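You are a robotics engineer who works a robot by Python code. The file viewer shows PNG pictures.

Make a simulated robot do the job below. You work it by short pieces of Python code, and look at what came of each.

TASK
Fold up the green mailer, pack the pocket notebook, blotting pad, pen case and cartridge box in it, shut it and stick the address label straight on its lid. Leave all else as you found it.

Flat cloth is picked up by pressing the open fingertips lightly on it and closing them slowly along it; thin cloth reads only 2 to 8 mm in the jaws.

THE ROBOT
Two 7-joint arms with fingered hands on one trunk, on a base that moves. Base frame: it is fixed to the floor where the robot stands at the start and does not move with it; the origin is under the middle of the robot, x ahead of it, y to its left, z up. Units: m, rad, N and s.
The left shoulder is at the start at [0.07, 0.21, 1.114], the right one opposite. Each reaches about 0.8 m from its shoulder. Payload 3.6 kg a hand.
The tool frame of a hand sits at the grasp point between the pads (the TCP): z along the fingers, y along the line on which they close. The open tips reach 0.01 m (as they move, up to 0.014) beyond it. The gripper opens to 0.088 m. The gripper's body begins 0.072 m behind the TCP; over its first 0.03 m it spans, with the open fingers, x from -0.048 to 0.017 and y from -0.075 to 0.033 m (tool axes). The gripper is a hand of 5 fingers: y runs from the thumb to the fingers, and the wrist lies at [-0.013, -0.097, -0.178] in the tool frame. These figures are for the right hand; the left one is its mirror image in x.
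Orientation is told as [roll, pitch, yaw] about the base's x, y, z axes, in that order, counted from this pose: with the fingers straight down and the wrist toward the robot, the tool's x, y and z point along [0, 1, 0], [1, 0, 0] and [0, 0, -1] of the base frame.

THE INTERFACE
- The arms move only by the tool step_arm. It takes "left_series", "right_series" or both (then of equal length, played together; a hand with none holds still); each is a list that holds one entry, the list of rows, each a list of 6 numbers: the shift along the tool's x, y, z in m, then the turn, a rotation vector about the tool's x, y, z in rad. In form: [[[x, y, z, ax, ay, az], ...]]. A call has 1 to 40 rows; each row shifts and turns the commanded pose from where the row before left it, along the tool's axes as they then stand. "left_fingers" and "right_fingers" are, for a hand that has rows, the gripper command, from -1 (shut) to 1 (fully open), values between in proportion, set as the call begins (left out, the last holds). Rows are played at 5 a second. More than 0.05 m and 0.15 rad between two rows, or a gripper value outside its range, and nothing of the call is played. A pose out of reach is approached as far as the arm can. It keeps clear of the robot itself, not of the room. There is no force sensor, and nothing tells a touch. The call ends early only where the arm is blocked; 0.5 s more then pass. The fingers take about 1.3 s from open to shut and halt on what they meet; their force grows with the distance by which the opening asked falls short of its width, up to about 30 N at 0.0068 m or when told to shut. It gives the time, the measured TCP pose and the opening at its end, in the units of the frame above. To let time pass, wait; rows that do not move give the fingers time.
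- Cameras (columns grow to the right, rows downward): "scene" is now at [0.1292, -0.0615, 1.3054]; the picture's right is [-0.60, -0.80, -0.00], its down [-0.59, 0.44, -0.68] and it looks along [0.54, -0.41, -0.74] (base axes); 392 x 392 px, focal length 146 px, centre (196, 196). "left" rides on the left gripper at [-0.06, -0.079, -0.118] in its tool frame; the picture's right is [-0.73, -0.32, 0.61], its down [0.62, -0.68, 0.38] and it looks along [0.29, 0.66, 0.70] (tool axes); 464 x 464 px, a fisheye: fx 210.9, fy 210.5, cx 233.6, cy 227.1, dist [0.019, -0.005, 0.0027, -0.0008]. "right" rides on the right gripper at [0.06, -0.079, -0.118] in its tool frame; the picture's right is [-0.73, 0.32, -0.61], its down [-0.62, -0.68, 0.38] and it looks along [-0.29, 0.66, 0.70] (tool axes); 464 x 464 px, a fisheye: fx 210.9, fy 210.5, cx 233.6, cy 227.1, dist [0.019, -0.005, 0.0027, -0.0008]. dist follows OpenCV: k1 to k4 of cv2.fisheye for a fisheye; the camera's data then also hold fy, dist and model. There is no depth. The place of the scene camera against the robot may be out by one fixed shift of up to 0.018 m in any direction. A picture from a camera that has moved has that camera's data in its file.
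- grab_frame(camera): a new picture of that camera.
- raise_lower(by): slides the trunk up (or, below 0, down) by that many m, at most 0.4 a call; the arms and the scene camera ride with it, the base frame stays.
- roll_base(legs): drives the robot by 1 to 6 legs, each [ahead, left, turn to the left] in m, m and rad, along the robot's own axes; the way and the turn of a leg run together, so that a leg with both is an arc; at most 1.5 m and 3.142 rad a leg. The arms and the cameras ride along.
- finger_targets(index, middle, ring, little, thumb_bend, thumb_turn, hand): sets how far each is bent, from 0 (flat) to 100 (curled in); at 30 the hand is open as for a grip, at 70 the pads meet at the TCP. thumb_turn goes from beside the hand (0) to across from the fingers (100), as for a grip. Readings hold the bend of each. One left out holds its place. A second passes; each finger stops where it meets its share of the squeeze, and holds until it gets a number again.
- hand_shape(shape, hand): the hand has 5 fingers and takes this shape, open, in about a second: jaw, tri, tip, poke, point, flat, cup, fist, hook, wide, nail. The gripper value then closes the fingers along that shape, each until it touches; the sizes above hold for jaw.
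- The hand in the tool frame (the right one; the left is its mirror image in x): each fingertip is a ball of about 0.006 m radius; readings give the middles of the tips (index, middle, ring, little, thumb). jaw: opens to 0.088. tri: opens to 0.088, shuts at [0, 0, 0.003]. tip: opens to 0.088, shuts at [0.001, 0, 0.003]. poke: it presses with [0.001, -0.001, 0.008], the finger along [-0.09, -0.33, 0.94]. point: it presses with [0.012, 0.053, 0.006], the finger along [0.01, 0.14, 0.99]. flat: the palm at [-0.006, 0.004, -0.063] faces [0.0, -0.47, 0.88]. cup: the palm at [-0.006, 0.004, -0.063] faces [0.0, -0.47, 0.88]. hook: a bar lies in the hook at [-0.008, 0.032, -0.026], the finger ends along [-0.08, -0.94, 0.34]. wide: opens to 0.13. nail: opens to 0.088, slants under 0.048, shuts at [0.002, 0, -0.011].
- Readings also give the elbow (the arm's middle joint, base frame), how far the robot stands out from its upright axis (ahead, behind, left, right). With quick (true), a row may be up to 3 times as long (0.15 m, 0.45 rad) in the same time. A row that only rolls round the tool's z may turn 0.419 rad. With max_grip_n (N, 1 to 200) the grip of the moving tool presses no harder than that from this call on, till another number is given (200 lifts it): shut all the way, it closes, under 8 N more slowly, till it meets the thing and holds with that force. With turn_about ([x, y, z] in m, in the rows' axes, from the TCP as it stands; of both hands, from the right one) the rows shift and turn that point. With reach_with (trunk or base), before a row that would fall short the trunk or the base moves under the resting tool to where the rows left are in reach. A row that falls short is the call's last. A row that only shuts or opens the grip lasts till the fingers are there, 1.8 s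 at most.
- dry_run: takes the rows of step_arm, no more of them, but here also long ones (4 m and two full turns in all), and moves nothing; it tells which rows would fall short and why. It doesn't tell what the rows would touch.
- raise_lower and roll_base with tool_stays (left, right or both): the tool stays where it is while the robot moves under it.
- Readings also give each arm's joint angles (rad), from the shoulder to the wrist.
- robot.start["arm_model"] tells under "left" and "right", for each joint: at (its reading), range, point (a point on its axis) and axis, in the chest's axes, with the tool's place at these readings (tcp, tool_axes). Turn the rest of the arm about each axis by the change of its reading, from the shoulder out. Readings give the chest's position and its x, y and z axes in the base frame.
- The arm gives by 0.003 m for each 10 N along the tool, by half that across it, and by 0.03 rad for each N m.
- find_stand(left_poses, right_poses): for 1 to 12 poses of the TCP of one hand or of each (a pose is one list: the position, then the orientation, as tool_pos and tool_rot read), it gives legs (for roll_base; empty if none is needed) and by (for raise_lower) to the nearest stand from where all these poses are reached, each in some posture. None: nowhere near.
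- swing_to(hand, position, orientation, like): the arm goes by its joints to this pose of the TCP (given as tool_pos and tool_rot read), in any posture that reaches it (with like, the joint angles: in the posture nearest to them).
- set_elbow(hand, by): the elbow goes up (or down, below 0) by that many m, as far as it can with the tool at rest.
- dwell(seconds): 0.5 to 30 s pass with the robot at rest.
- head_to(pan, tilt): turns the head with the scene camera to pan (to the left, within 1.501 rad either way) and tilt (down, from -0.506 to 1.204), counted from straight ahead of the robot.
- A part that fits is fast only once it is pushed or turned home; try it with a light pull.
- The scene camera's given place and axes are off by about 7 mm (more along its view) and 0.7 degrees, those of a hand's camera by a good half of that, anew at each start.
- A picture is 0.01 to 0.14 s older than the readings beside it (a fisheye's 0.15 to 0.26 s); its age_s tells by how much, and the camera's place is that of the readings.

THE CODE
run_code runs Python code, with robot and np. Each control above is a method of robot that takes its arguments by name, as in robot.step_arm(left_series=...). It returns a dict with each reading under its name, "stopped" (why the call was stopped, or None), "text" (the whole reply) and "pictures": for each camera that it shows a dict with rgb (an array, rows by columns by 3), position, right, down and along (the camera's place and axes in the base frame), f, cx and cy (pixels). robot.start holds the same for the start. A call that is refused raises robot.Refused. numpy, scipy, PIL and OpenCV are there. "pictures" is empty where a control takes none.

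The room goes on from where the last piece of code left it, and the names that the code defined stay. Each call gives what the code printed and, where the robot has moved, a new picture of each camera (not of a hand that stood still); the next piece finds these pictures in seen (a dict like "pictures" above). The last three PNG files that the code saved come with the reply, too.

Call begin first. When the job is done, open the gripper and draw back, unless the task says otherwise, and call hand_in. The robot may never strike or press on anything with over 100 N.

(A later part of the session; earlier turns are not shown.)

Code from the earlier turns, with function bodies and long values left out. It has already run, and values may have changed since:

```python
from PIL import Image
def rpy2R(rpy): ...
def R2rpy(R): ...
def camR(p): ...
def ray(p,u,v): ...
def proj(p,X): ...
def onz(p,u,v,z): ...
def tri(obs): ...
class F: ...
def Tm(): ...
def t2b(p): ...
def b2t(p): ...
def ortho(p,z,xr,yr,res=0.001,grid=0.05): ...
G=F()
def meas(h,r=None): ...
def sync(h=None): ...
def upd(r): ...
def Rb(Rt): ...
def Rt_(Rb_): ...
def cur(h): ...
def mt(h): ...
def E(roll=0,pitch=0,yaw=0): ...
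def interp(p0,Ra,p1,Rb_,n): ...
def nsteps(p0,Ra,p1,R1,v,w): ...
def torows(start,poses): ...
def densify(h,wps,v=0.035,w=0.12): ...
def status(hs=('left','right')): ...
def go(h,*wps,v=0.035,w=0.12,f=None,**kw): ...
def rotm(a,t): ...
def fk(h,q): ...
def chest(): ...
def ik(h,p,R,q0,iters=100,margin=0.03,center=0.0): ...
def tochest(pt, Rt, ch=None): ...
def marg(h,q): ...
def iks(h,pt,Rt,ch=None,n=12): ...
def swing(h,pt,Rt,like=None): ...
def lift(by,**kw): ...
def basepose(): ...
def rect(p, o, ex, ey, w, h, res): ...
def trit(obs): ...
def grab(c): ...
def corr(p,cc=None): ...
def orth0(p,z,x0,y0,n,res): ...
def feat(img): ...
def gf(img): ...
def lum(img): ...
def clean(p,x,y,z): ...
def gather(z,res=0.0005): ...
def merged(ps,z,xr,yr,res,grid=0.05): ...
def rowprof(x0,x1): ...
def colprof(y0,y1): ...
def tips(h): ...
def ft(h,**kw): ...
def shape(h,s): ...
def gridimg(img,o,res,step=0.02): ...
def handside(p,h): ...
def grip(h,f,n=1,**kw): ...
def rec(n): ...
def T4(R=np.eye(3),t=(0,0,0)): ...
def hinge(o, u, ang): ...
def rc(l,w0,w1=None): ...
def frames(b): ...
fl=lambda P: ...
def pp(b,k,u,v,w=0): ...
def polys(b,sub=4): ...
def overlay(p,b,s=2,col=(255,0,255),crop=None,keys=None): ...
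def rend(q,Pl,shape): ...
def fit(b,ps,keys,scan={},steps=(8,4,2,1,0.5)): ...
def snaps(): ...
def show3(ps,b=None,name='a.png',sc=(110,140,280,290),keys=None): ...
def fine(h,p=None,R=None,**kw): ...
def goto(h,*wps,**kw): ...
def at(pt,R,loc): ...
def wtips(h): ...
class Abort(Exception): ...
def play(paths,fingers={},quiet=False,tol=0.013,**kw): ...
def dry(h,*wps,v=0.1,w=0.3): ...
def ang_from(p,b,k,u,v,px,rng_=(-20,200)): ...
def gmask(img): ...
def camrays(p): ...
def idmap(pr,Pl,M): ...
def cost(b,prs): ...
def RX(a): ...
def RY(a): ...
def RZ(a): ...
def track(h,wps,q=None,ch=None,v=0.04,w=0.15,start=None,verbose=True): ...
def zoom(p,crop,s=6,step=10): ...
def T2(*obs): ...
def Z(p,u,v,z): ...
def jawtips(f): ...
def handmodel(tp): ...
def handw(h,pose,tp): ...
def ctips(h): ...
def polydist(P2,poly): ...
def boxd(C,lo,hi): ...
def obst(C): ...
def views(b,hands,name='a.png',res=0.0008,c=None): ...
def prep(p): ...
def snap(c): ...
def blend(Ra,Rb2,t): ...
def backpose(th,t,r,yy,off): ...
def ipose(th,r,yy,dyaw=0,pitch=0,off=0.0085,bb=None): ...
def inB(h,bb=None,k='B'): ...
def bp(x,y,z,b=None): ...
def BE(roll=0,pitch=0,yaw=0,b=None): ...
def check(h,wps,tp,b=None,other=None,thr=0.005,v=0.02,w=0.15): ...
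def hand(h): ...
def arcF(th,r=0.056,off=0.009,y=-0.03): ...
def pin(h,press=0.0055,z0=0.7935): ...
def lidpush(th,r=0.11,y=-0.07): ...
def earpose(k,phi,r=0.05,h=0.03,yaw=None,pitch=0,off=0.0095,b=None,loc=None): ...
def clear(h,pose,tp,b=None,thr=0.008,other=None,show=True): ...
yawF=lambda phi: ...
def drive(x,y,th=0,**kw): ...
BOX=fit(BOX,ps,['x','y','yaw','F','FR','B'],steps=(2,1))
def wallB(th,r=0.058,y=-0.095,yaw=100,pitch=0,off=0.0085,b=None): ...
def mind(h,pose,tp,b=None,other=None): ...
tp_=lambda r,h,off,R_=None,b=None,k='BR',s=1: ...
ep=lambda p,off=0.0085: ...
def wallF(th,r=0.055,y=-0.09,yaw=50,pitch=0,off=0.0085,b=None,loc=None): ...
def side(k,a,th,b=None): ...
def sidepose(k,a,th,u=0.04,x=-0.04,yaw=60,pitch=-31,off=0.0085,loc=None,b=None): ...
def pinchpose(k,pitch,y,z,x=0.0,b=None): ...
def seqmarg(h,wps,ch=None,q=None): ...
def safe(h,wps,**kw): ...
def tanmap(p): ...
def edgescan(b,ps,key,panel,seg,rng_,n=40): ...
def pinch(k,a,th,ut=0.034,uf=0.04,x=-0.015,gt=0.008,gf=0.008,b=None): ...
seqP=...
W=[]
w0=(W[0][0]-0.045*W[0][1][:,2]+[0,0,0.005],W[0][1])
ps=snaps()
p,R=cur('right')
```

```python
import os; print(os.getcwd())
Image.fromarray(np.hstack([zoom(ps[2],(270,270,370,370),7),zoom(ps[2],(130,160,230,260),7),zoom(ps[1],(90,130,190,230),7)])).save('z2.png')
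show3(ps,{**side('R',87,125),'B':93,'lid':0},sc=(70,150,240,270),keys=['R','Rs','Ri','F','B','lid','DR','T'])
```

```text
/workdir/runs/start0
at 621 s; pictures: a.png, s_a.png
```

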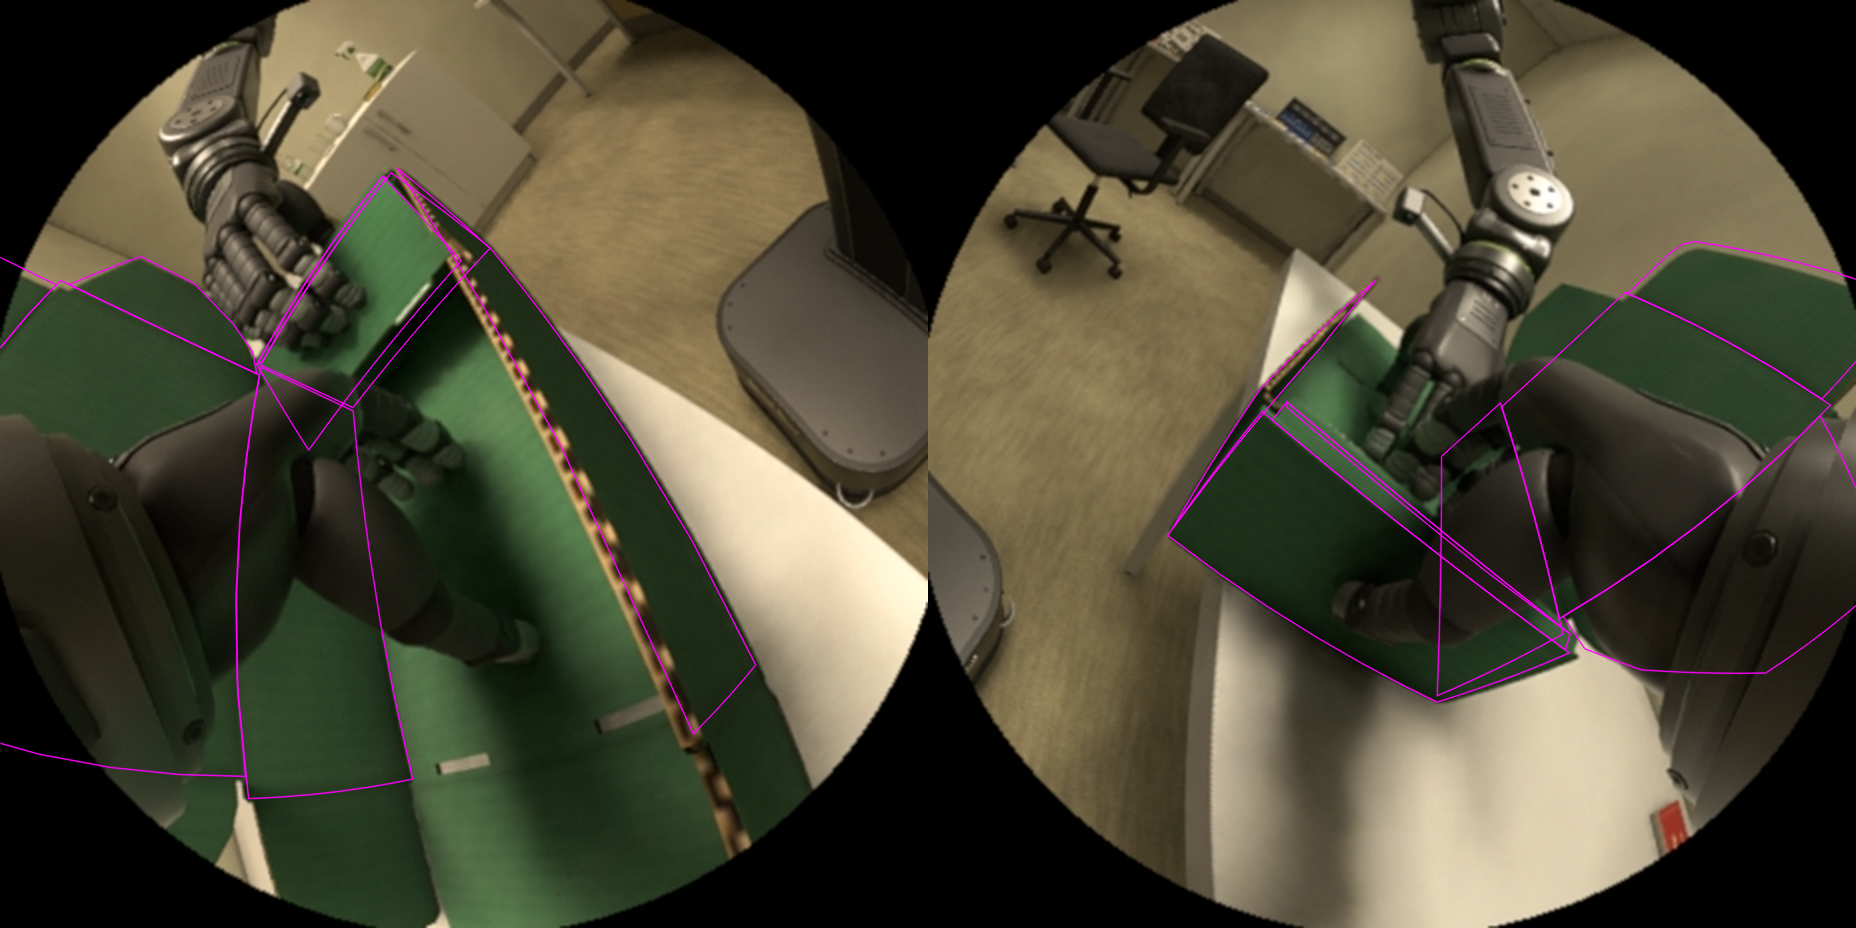

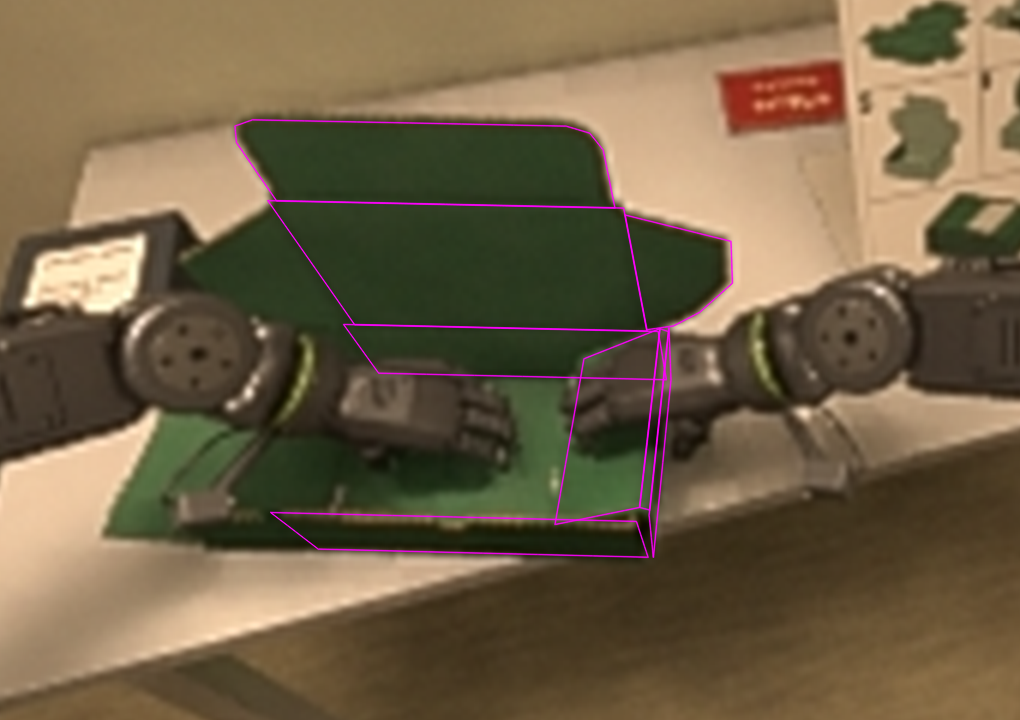

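View /workdir/runs/start0/z2.png

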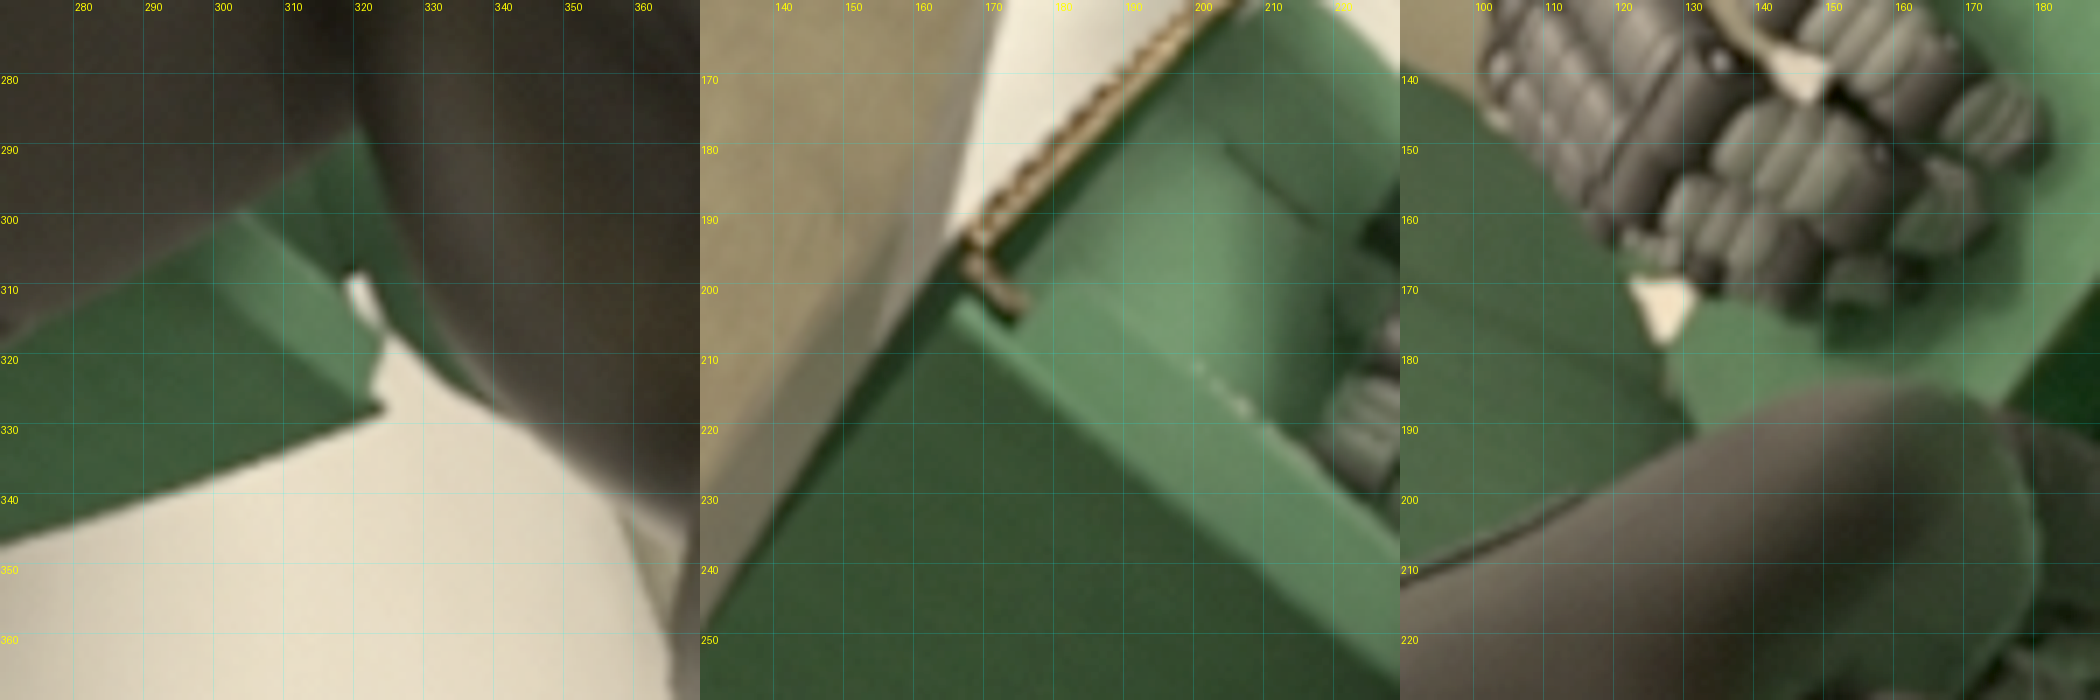

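```python
w,f,p=pinch('R',80,110,ut=0.04,gf=0.012); go('right',w,v=0.006,w=0.08,f=0.5,quiet=True)
go('right',W[0],w0,v=0.012,f=0.7)
upd(robot.dwell(seconds=1))
ps=snaps(); b3=fit({**side('R',72,105),'B':91,'lid':0},ps,['R','Rs','Ri','B']); show3(ps,b3,sc=(70,150,240,270),keys=['R','Rs','Ri','F','B','lid','DR','T','BR','FR'])
im=ps[1]['rgb'].astype(float); q=dict(ps[1]); q['rgb']=np.clip(im*2.2,0,255).astype(np.uint8)
Image.fromarray(np.hstack([zoom(q,(120,80,250,210),7),overlay(q,b3,7,crop=(120,80,250,210),keys=['BR','FR'])])).save('z.png')
```

```text
right t-pos [ 0.0277 -0.5127  0.8772] rpy [ -0.2 -52.9  74.5] err mm [ 0.7  0.1 -1.6] rot err [-0.  -0.1  0.2] w 0.0733 q [0.489, 0.627, -0.99, 1.587, 2.487, -0.792, -1.803] elb [-0.27 -0.83  0.98]
fit {'R': 68.5, 'Rs': 61.0, 'Ri': 49.0, 'B': 89.0} cost 22860
at 626 s; pictures: scene, right, left, a.png, s_a.png, z.png
```

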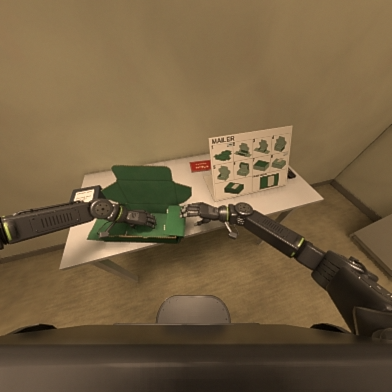

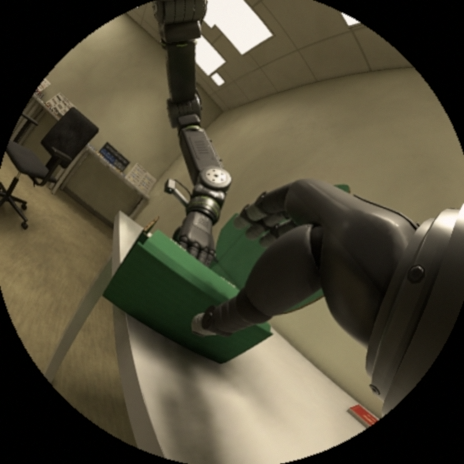

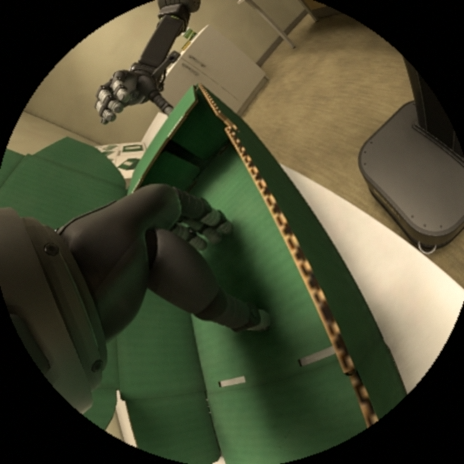

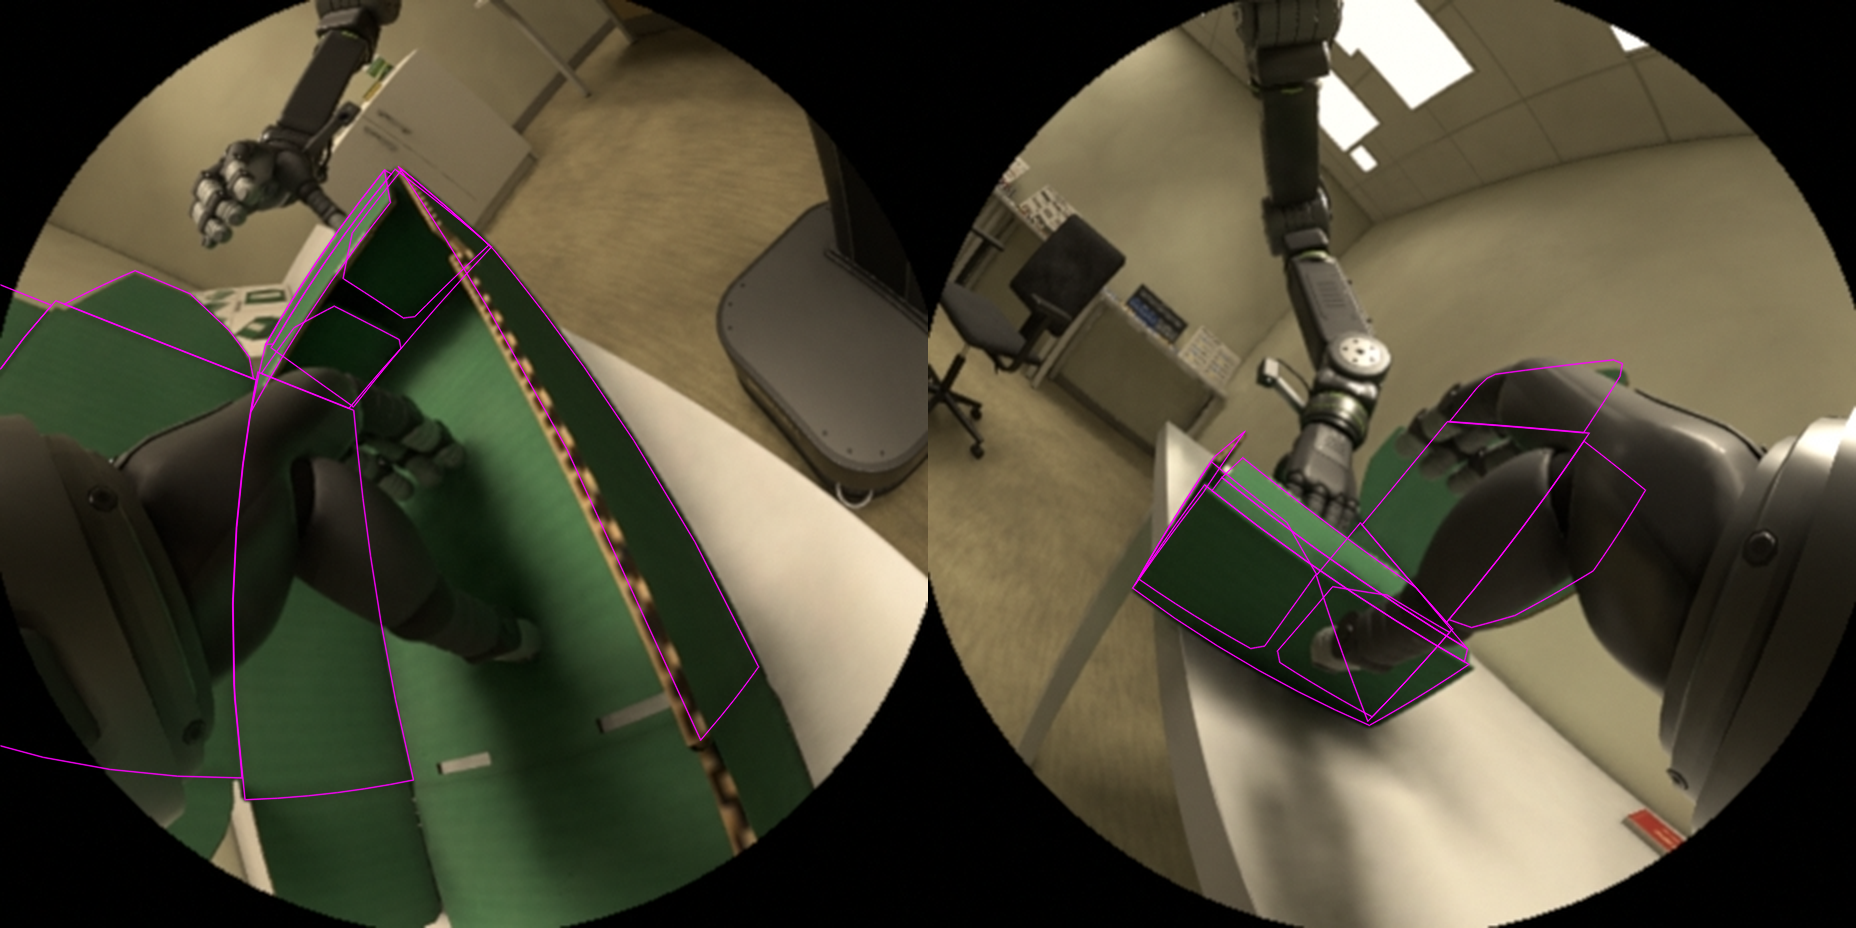

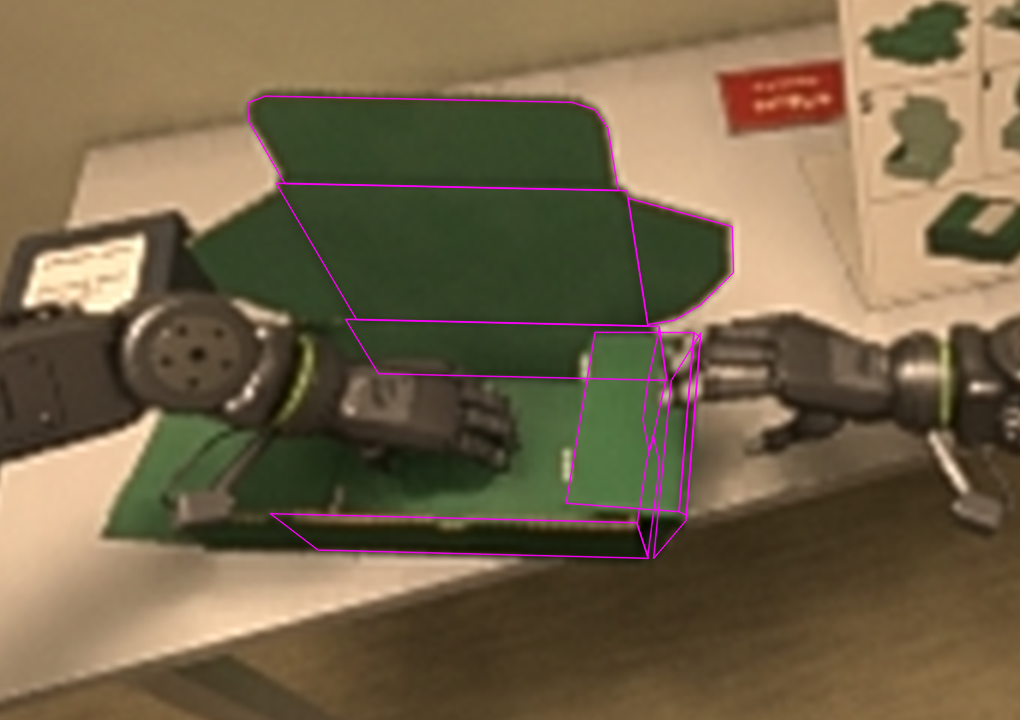

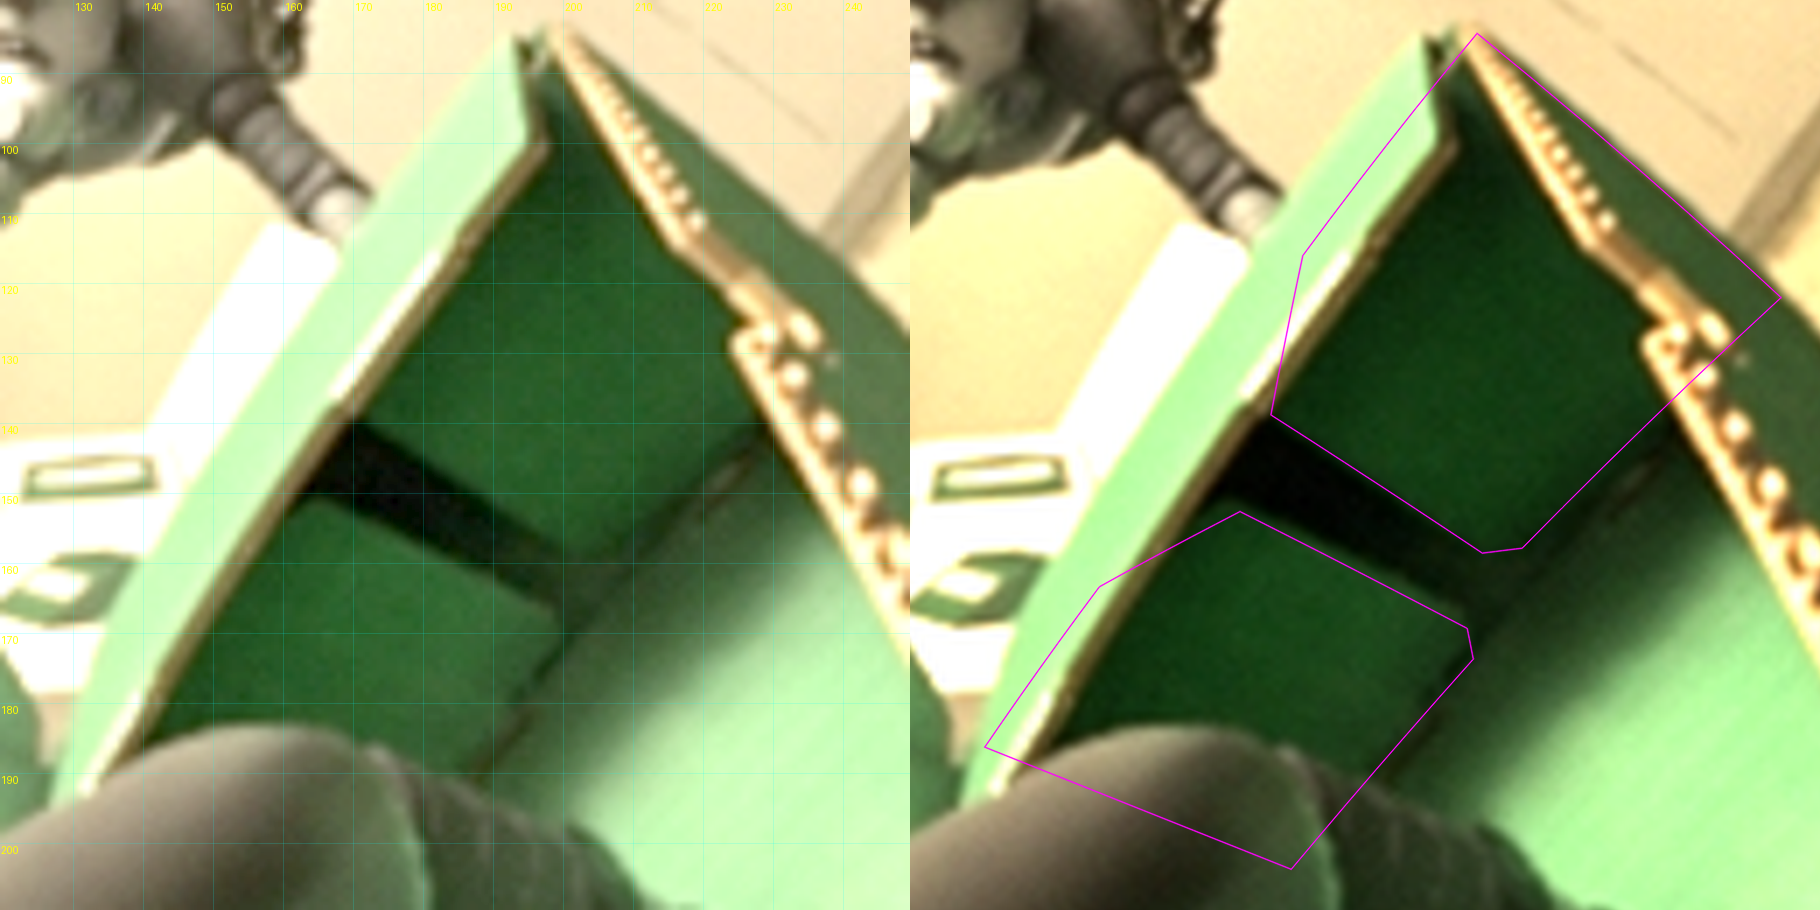

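```python
BOX.update(B=89,lid=0,BR=92,R=68.5,Rs=58,Ri=52)
def thumbpose(k,a,pitch,f,ut=0.038,gt=0.0075,x=-0.015,b=None):
    s=1 if k=='R' else -1; w=0.006+0.022*(f+1)
    return at(pp(side(k,a,0,b),k,ut,s*x,-gt),BE(0,pitch,s*90,b),[0,-w,0.002])
ws=[thumbpose('R',60,-50,0.6),thumbpose('R',70,-48,0.6),thumbpose('R',82,-42,0.6),thumbpose('R',92,-36,0.6)]
for a,w in zip((68,70,82,90),ws): clear('right',w,jawtips(0.6),side('R',a,110),thr=0.02,other=hand('left'))
safe('right',ws)
goto('right',ws[0],v=0.012,f=0.6); go('right',*ws[1:],v=0.005,w=0.06)
bb=side('R',90,110); print('thumb',inB('right',bb,'R')[4],tips('right')[4])
ps=snaps(); b3=fit(bb,ps,['R','Rs','Ri','B']); show3(ps,bb,sc=(70,150,240,270),keys=['R','Rs','Ri','F','B','lid'])
```

```text
FR: thumb_tip 19 | R: thumb_tip 4, thumb 9 | Rs: thumb 18 | Ri: index_tip 8, middle_tip 8, ring_tip 10, index 14
FR: thumb_tip 13 | R: thumb_tip -1, thumb 4 | Rs: thumb 12 | Ri: index_tip 11, middle_tip 11, ring_tip 13, index 17
FR: thumb_tip 6, thumb 12 | BR: thumb_tip 19 | R: thumb_tip -1, thumb 5 | Rs: thumb 16 | Ri: index_tip 17, middle_tip 17, ring_tip 18
FR: thumb_tip -1, thumb 5 | BR: thumb_tip 15 | R: thumb_tip -2, thumb 4 | Rs: thumb 15 | Ri: middle_tip 19, index_tip 19
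right margins [0.6, 0.63, 0.71, 0.76]
right t-pos [ 0.0371 -0.4709  0.8451] rpy [ -0.1 -49.8  74.3] err mm [-2.1 -0.9  1.1] rot err [-0.2  0.   0.1] w 0.07 q [0.504, 0.504, -1.049, 1.491, 2.391, -0.733, -1.791] elb [-0.25 -0.8   0.96]
right t-pos [ 0.0425 -0.4455  0.8475] rpy [  0.2 -36.3  74. ] err mm [-3.9 -1.1  1.4] rot err [ 0.3  0.1 -0.1] w 0.0716 q [0.777, 0.532, -1.367, 1.614, 2.171, -0.466, -1.4] elb [-0.2  -0.82  1.01]
thumb [ 0.0389 -0.0187 -0.0085] [ 0.0002 -0.0419  0.0023]
fit {'R': 79.0, 'Rs': 62.5, 'Ri': 55.0, 'B': 88.0} cost 26412
at 631 s; pictures: scene, right, a.png, s_a.png
```

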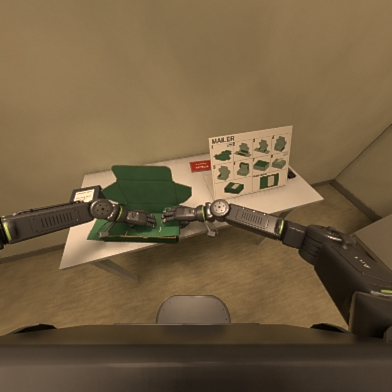

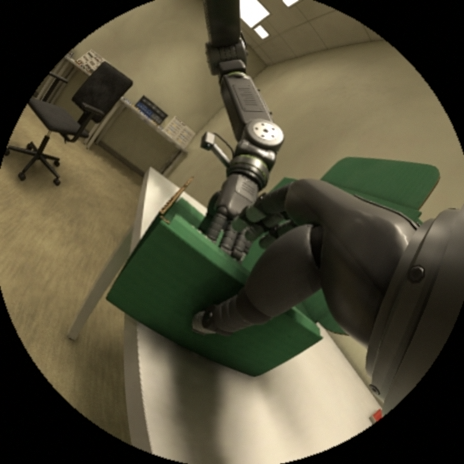

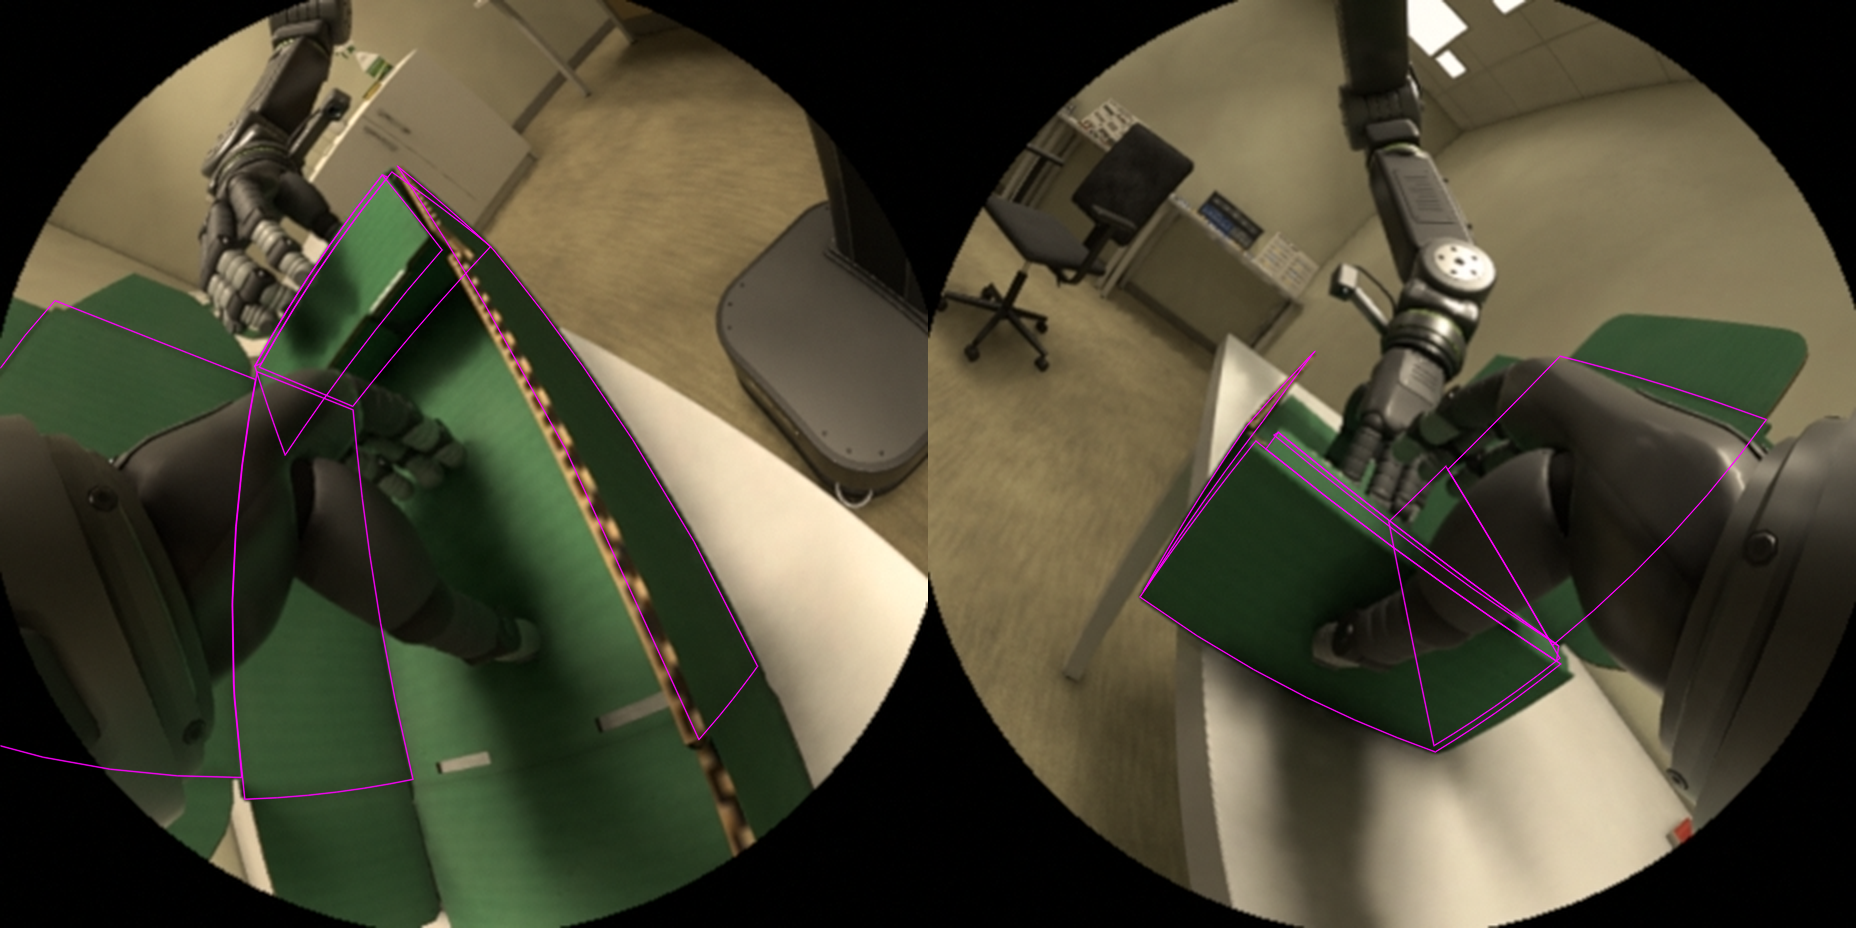

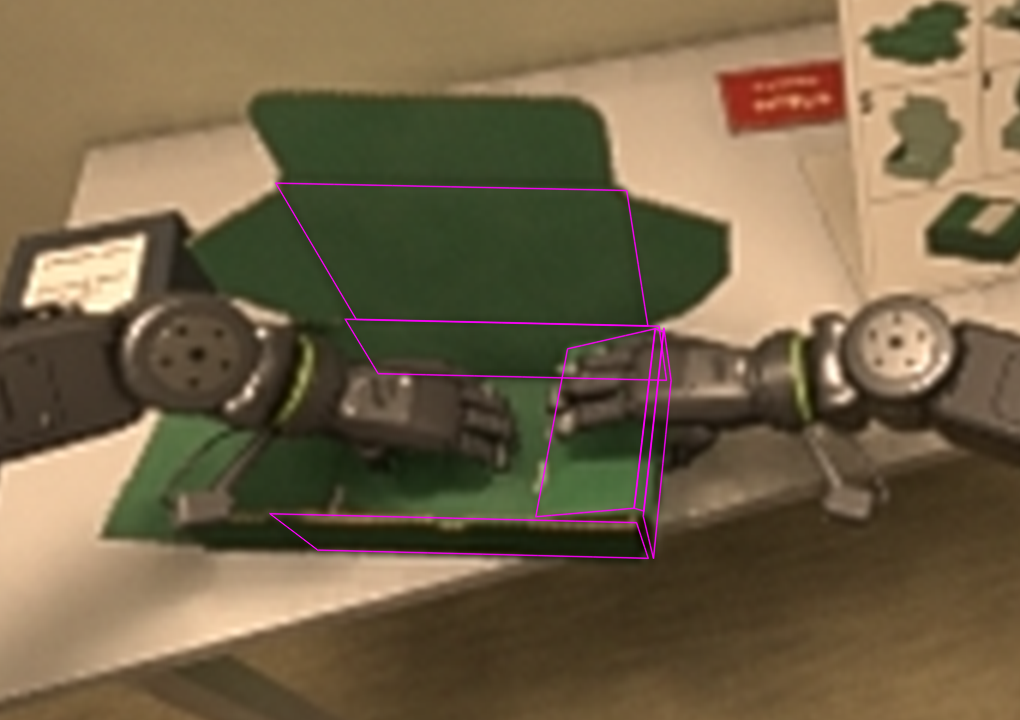

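```python
w=thumbpose('R',90,-34,0.6,gt=0.0030); go('right',w,v=0.003,w=0.05)
print('thumb',inB('right',bb,'R')[4],tips('right')[4])
ps=snaps(); show3(ps,bb,sc=(70,150,240,270),keys=['R','Rs','Ri','F','B','lid'])
Image.fromarray(np.hstack([zoom(ps[2],(270,280,370,380),7),zoom(ps[2],(130,170,230,270),7)])).save('z.png')
```

```text
right t-pos [ 0.0453 -0.4435  0.847 ] rpy [  0.1 -34.1  74. ] err mm [-2.2 -3.1  2.3] rot err [ 0.1  0.  -0.2] w 0.0698 q [0.827, 0.522, -1.422, 1.618, 2.129, -0.435, -1.326] elb [-0.19 -0.82  1.01]
thumb [ 0.0403 -0.0162 -0.0069] [-0.0002 -0.0415  0.0017]
at 632 s; pictures: scene, right, a.png, s_a.png, z.png
```

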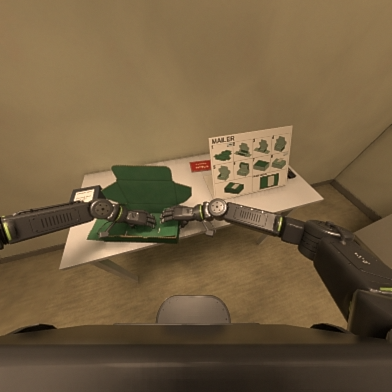

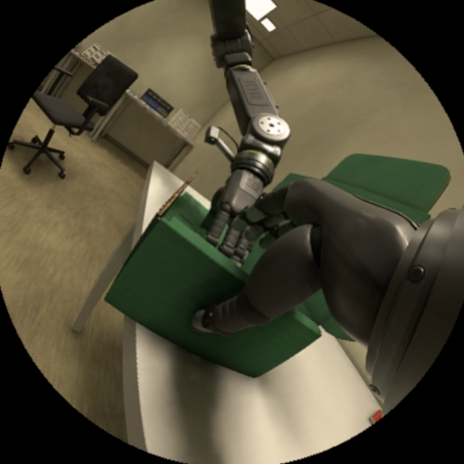

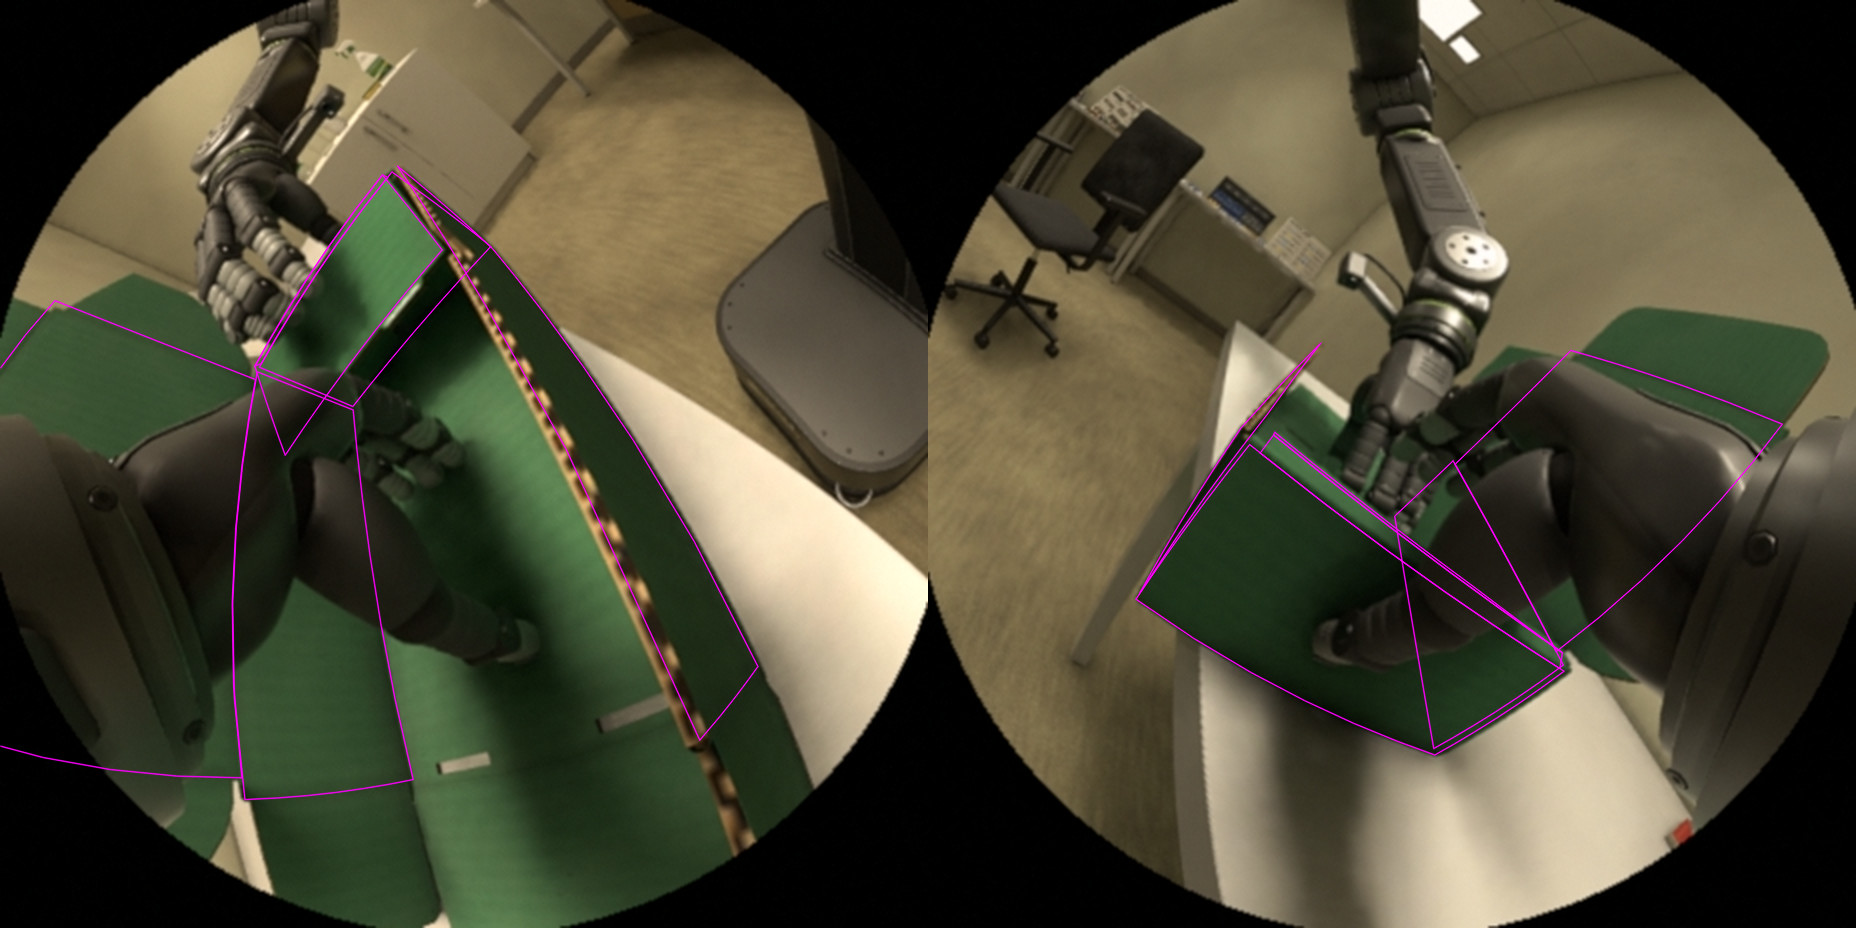

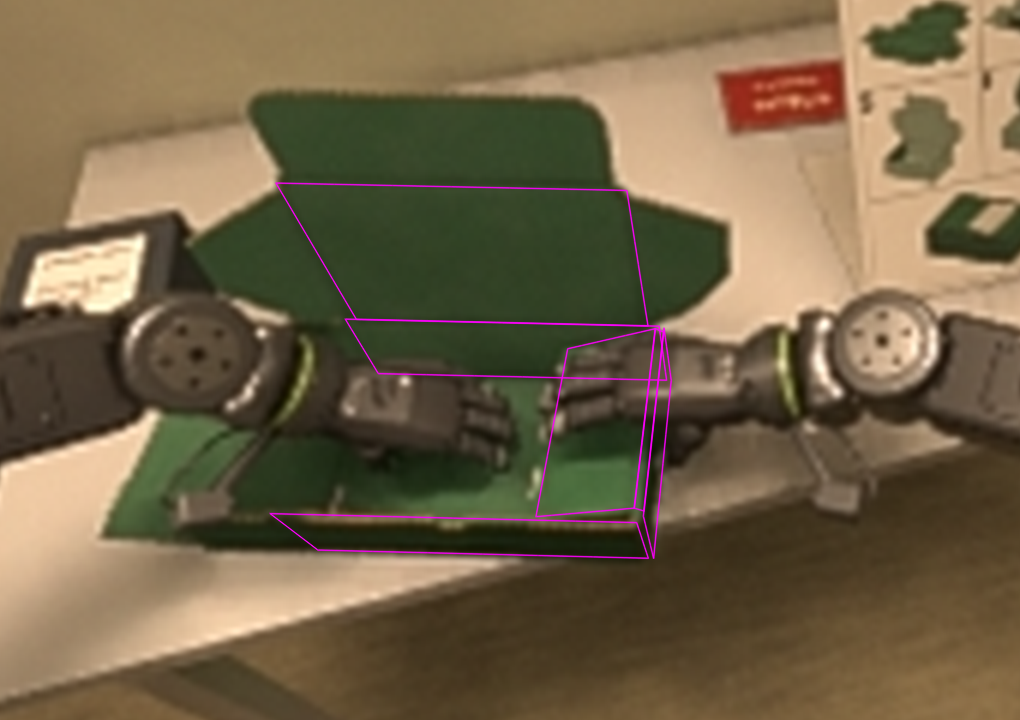

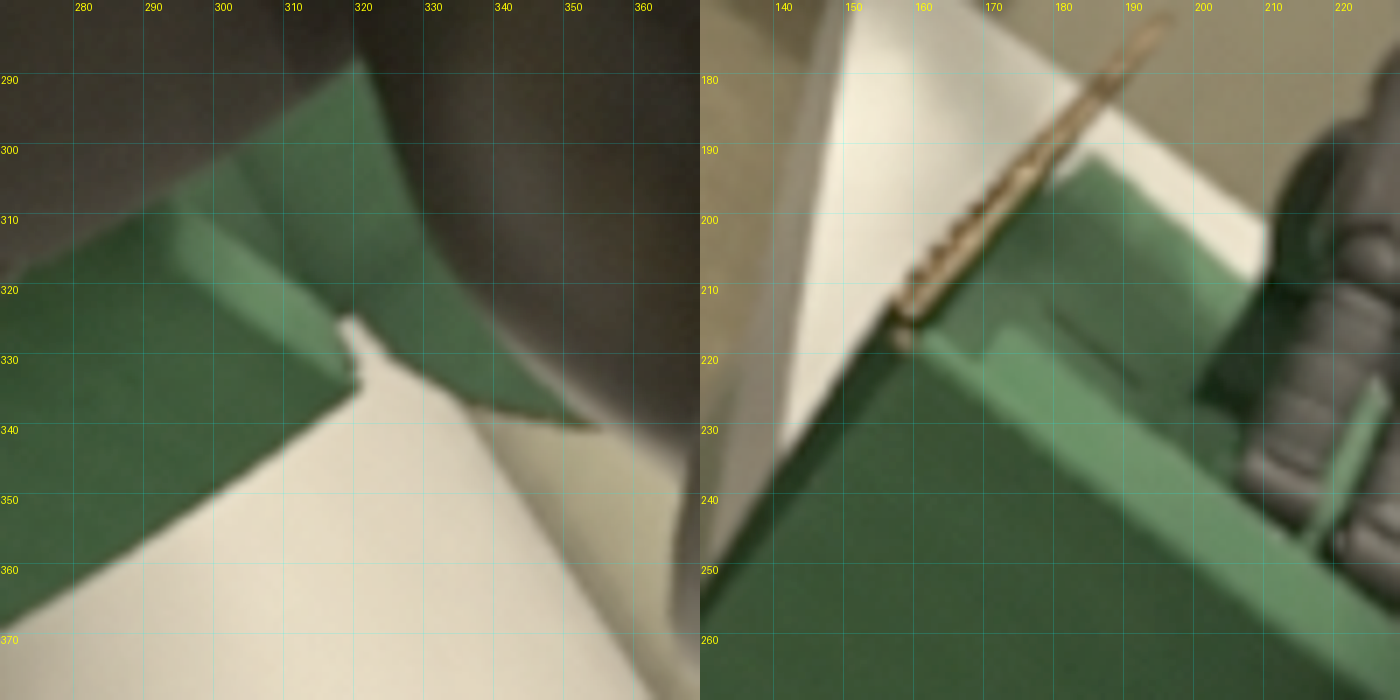

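```python
def rollstep(h,k,th,ut=0.038,uf=0.042,gt=0.0045,gf=0.0075,x=-0.015):
    w,f,p=pinch(k,90,th,ut=ut,uf=uf,gt=gt,gf=gf,x=x); go(h,w,v=0.004,w=0.05,f=max(f,-1),quiet=True); grip(h,max(f,-1))
    bb=side(k,90,th); e=(mt(h)[0]-w[0])*1000; m=inB(h,bb,k+'i')[1]
    print(th,'f %.2f p %.0f'%(f,p),'err',np.round(BE(0,0,0).T@e,1)[[1,0,2]]*[1,1,-1],'thumb',inB(h,bb,k)[4],'mid',m,'-> th %.0f'%(th+np.degrees((m[2]+0.0075)/m[0])))
    return e
for th in (112,122,132,142):
    e=rollstep('right','R',th)
    if e[2]>6: break
ps=snaps(); show3(ps,side('R',90,th),sc=(70,150,240,270),keys=['R','Rs','Ri','F','B','lid'])
```

```text
112 f 0.09 p -30 err [-2.3 -3.4 -0.5] thumb [ 0.0374 -0.0182 -0.0103] mid [ 0.038  -0.0064 -0.0062] -> th 114
122 f -0.02 p -24 err [-3.7 -2.3  1.8] thumb [ 0.041  -0.0183 -0.0048] mid [ 0.037  -0.0101 -0.0047] -> th 126
132 f -0.15 p -18 err [-3.8 -3.4  0.9] thumb [ 0.0399 -0.019  -0.0092] mid [ 0.039  -0.0092 -0.0058] -> th 134
142 f -0.28 p -12 err [-2.6 -2.6  0.8] thumb [ 0.0397 -0.0172 -0.0072] mid [ 0.0392 -0.0089 -0.0054] -> th 145
at 641 s; pictures: scene, right, a.png, s_a.png
```

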